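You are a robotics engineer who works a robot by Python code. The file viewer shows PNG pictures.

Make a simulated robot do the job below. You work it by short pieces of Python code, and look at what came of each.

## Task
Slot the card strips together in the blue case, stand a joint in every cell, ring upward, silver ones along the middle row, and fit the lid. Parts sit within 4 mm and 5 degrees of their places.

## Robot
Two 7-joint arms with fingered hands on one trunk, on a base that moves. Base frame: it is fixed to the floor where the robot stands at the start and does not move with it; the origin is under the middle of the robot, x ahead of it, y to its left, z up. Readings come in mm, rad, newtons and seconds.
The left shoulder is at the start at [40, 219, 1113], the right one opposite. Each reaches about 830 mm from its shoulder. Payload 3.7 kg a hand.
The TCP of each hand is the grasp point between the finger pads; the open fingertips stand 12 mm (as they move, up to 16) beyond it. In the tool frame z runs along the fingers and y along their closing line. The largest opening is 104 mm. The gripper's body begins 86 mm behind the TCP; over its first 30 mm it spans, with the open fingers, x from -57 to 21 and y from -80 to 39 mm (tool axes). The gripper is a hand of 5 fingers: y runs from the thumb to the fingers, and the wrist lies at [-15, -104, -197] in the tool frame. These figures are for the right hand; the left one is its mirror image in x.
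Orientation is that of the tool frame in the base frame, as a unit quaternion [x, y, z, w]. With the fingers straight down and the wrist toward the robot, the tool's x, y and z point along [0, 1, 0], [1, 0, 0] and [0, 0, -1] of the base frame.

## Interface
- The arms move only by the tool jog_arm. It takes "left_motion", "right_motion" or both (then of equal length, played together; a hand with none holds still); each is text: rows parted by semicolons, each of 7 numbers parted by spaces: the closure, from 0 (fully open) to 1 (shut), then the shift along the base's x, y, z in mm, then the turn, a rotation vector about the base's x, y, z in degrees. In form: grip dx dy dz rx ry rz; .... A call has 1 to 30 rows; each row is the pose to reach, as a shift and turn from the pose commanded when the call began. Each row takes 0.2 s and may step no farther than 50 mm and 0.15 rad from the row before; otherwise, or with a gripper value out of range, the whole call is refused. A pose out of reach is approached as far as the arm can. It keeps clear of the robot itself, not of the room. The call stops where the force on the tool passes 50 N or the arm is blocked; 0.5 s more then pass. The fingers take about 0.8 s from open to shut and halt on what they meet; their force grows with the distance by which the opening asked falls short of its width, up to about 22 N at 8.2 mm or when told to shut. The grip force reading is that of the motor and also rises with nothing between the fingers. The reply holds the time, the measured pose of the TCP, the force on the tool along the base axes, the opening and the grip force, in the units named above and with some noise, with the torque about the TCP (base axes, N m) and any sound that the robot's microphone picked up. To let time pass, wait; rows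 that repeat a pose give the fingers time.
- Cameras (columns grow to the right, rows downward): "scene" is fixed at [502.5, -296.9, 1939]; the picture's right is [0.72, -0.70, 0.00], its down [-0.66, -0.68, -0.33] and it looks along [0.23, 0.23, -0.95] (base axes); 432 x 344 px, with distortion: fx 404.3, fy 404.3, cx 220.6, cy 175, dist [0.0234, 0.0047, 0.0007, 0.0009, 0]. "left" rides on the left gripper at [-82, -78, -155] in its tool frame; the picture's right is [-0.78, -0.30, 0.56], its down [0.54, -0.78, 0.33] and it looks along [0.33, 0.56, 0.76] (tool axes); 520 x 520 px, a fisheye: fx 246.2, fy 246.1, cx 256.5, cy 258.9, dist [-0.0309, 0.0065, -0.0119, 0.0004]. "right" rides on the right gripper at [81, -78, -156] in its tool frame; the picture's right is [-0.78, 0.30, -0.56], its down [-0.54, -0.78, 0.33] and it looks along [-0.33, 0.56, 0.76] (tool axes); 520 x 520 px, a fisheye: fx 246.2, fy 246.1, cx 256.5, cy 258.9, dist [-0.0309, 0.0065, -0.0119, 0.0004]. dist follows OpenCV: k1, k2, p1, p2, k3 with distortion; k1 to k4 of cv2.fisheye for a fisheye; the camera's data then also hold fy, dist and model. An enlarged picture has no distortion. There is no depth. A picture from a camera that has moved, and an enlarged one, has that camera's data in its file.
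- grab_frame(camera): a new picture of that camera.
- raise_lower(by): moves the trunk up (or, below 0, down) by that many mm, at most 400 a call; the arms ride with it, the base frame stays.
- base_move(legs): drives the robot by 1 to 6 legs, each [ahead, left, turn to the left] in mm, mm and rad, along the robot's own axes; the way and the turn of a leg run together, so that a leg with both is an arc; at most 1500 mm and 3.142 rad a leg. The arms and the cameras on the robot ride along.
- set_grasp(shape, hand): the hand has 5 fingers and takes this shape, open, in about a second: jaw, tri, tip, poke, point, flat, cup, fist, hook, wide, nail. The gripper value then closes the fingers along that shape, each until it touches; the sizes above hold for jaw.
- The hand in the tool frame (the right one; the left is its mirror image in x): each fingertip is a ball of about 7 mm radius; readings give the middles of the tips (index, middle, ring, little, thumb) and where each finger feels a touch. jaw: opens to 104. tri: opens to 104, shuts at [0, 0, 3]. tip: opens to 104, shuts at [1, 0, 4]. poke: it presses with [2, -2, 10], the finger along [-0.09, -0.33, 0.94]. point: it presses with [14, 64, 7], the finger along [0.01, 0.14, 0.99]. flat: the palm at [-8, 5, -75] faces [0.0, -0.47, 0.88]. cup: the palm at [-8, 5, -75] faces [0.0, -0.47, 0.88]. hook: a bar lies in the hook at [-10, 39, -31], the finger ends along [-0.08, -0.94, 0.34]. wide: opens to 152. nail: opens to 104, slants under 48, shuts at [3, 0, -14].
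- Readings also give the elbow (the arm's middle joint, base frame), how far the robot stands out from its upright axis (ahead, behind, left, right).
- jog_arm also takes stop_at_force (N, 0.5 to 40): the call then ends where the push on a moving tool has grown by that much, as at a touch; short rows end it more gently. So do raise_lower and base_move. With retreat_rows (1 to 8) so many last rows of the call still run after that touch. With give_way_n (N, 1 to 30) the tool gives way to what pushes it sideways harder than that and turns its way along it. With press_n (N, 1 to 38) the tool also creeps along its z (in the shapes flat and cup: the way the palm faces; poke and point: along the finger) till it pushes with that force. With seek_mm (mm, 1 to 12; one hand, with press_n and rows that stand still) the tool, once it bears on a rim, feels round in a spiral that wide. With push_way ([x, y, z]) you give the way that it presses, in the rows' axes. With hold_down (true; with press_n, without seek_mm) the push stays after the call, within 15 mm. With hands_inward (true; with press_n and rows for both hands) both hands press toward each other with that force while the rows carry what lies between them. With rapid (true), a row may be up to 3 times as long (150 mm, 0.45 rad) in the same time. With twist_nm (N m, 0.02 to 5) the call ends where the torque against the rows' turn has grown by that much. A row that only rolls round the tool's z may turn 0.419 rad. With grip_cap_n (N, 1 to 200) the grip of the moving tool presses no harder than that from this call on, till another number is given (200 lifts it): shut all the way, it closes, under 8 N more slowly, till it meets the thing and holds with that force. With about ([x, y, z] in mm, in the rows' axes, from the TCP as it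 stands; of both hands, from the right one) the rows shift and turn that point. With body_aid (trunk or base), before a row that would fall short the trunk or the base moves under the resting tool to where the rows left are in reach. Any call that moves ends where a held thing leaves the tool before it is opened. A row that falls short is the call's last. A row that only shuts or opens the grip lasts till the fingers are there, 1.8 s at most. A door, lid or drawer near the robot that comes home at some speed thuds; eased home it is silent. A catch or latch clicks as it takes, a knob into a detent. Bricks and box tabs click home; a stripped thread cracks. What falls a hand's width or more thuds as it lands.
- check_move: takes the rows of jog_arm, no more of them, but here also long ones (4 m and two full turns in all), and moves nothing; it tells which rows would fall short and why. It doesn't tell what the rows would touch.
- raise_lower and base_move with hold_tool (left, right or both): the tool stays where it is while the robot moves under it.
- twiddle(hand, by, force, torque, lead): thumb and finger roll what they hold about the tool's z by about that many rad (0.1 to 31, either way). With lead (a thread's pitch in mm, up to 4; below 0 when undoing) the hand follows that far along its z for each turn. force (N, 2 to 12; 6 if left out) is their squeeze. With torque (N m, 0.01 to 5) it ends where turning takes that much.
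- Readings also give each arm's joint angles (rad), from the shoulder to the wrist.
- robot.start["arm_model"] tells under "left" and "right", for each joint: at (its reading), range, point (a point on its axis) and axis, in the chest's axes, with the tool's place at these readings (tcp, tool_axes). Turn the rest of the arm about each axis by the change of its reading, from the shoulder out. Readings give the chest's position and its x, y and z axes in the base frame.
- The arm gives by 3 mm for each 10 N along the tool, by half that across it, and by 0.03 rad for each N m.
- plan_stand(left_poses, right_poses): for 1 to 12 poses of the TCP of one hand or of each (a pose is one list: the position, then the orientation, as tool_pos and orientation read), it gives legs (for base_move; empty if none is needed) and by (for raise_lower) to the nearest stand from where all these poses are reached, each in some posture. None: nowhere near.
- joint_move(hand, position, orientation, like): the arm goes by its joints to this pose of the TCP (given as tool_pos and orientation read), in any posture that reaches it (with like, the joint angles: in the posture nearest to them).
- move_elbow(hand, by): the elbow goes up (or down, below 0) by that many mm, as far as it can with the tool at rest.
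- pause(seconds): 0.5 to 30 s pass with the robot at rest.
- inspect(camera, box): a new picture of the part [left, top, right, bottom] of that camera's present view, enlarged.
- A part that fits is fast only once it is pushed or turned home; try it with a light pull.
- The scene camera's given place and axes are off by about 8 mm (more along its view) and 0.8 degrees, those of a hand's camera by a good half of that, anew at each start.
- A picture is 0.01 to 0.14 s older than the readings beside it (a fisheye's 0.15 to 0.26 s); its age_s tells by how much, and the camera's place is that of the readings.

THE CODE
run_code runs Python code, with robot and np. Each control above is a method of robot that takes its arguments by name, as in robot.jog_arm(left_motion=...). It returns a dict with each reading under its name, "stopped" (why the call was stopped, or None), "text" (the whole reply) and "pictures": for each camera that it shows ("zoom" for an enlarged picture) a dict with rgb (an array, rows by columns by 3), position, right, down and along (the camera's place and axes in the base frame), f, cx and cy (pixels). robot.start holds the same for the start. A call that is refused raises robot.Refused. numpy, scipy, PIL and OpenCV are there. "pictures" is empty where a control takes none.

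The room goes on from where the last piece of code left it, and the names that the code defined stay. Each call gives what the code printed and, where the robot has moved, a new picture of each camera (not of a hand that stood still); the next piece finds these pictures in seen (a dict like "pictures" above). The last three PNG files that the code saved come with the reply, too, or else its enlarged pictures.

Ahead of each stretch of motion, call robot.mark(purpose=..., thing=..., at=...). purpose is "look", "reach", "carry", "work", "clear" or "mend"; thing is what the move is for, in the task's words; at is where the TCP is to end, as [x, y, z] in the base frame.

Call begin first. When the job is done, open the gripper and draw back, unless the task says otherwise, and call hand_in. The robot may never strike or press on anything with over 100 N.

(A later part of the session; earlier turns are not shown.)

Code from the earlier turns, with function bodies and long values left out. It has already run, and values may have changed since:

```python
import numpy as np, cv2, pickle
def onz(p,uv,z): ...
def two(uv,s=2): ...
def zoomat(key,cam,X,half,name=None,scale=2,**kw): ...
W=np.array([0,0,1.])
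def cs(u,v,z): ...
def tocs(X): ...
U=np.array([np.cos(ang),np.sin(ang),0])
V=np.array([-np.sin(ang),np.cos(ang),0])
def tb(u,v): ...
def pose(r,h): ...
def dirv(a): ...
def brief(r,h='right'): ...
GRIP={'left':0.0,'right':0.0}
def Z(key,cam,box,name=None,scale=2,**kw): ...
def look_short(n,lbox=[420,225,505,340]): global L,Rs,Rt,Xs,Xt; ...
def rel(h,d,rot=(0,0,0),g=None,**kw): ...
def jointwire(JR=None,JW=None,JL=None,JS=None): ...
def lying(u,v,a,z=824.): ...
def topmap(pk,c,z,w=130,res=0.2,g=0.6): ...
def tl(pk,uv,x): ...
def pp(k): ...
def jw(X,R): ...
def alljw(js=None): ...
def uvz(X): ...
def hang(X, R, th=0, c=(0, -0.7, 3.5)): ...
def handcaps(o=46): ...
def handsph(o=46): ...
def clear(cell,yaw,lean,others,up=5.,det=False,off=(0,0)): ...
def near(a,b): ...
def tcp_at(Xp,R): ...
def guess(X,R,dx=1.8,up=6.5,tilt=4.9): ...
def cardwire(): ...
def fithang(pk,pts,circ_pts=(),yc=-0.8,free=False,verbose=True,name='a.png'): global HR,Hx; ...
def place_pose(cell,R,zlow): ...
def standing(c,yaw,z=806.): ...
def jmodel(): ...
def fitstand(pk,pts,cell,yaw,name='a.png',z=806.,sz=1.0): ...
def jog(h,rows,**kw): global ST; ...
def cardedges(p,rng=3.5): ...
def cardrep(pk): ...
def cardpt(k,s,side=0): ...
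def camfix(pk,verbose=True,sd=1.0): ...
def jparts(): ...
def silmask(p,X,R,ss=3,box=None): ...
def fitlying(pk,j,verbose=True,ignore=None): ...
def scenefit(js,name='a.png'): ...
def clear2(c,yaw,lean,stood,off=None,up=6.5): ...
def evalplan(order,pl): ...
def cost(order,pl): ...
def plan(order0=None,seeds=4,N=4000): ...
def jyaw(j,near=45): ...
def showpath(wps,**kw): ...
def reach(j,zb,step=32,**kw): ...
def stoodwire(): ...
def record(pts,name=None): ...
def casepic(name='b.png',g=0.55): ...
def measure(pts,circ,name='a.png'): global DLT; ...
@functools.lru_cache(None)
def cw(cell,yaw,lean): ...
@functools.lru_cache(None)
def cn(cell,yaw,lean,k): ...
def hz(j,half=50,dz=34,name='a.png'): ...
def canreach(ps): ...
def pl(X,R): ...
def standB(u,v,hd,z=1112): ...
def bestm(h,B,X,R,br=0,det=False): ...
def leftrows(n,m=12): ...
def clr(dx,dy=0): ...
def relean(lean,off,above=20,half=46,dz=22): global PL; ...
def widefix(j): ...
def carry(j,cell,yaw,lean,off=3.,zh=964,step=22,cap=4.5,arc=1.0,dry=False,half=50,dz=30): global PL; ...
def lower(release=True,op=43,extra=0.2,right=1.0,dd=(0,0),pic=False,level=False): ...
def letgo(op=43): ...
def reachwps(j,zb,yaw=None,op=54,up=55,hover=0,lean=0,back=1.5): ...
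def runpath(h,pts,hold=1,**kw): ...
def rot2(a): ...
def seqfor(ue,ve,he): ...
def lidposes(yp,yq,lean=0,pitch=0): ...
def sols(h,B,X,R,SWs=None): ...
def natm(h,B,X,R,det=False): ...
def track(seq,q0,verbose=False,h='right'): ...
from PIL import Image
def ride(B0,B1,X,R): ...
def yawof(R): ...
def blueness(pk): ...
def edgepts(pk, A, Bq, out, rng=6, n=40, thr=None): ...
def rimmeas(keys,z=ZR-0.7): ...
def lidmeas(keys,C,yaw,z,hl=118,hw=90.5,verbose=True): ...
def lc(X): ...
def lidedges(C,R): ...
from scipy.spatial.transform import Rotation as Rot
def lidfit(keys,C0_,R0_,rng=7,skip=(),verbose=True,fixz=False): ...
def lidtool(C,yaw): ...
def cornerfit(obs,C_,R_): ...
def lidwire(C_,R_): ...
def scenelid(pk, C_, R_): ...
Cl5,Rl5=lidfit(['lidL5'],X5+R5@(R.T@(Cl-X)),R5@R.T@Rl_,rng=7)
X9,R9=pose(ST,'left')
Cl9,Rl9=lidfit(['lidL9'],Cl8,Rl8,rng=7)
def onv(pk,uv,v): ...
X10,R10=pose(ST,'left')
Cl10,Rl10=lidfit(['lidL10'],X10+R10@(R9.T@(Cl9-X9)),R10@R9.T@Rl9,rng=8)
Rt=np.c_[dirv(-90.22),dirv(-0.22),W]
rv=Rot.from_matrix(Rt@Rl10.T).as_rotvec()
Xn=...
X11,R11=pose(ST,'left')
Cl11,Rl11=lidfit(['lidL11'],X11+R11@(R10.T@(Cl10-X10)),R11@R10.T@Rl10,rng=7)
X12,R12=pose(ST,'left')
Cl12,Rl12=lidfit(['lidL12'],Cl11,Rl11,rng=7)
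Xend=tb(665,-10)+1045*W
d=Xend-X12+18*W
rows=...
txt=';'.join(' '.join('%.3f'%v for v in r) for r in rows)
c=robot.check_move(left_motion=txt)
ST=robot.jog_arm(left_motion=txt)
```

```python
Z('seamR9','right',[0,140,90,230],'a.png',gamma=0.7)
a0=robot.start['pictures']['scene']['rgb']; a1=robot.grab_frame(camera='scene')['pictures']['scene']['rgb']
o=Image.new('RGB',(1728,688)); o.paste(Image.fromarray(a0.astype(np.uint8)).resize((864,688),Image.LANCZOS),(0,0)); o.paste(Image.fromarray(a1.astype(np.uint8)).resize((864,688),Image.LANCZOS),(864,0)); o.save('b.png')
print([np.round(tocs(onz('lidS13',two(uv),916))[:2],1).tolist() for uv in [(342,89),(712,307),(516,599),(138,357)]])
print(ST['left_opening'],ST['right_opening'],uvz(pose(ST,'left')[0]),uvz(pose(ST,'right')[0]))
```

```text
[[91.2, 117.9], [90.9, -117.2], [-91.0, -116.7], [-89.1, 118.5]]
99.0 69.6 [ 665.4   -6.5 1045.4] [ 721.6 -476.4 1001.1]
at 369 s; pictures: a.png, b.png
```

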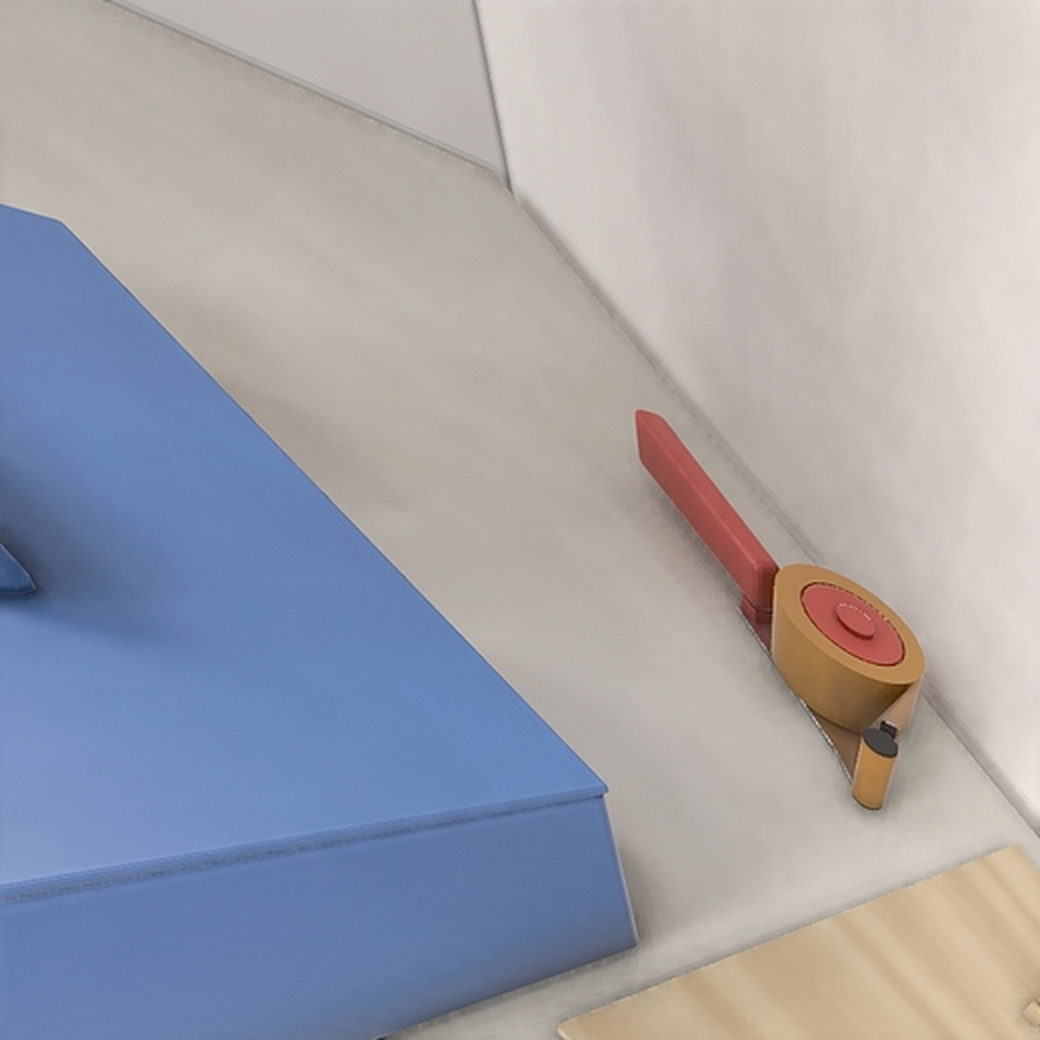

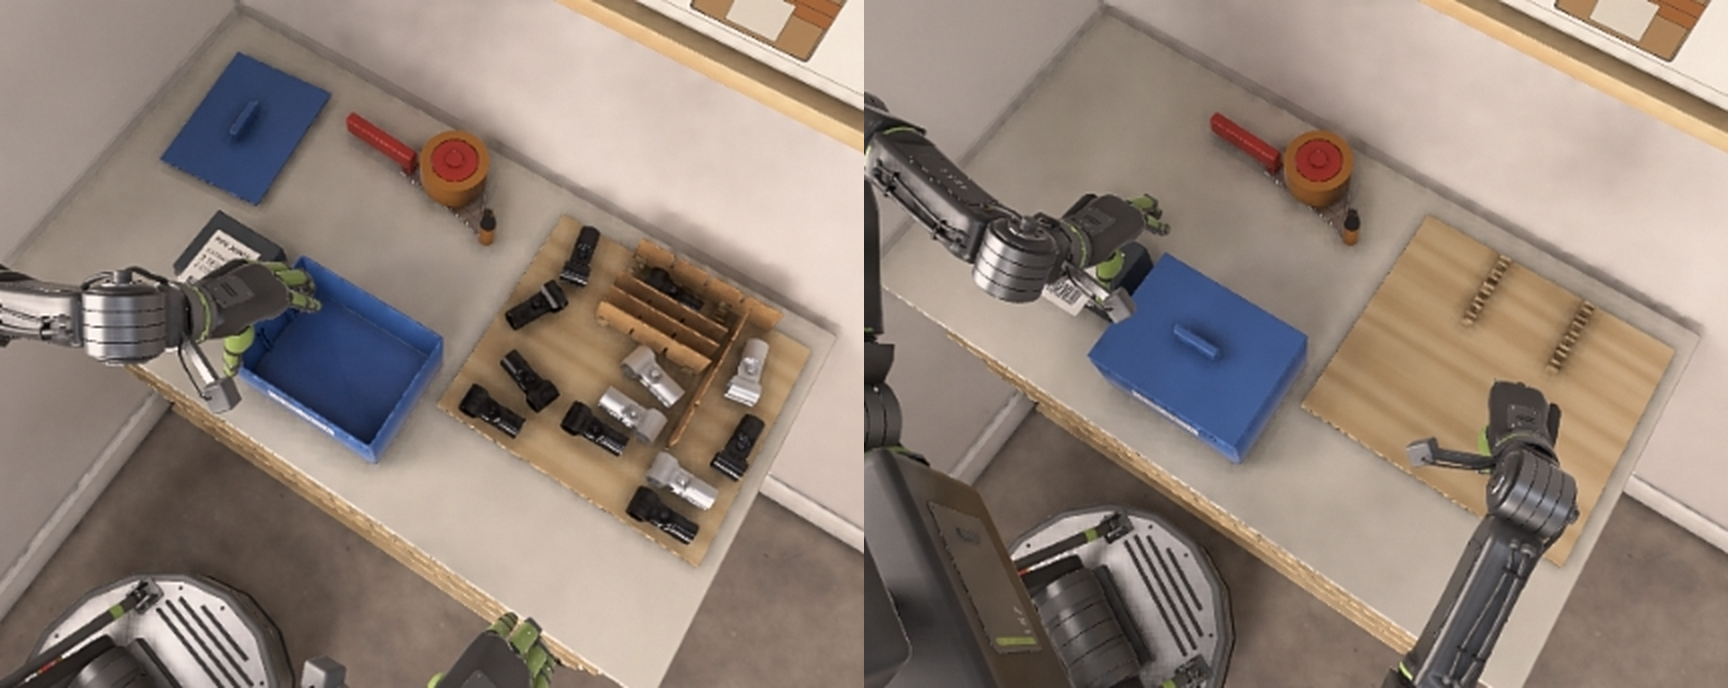

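Request:
hand_in()

```text
Handed in.
```

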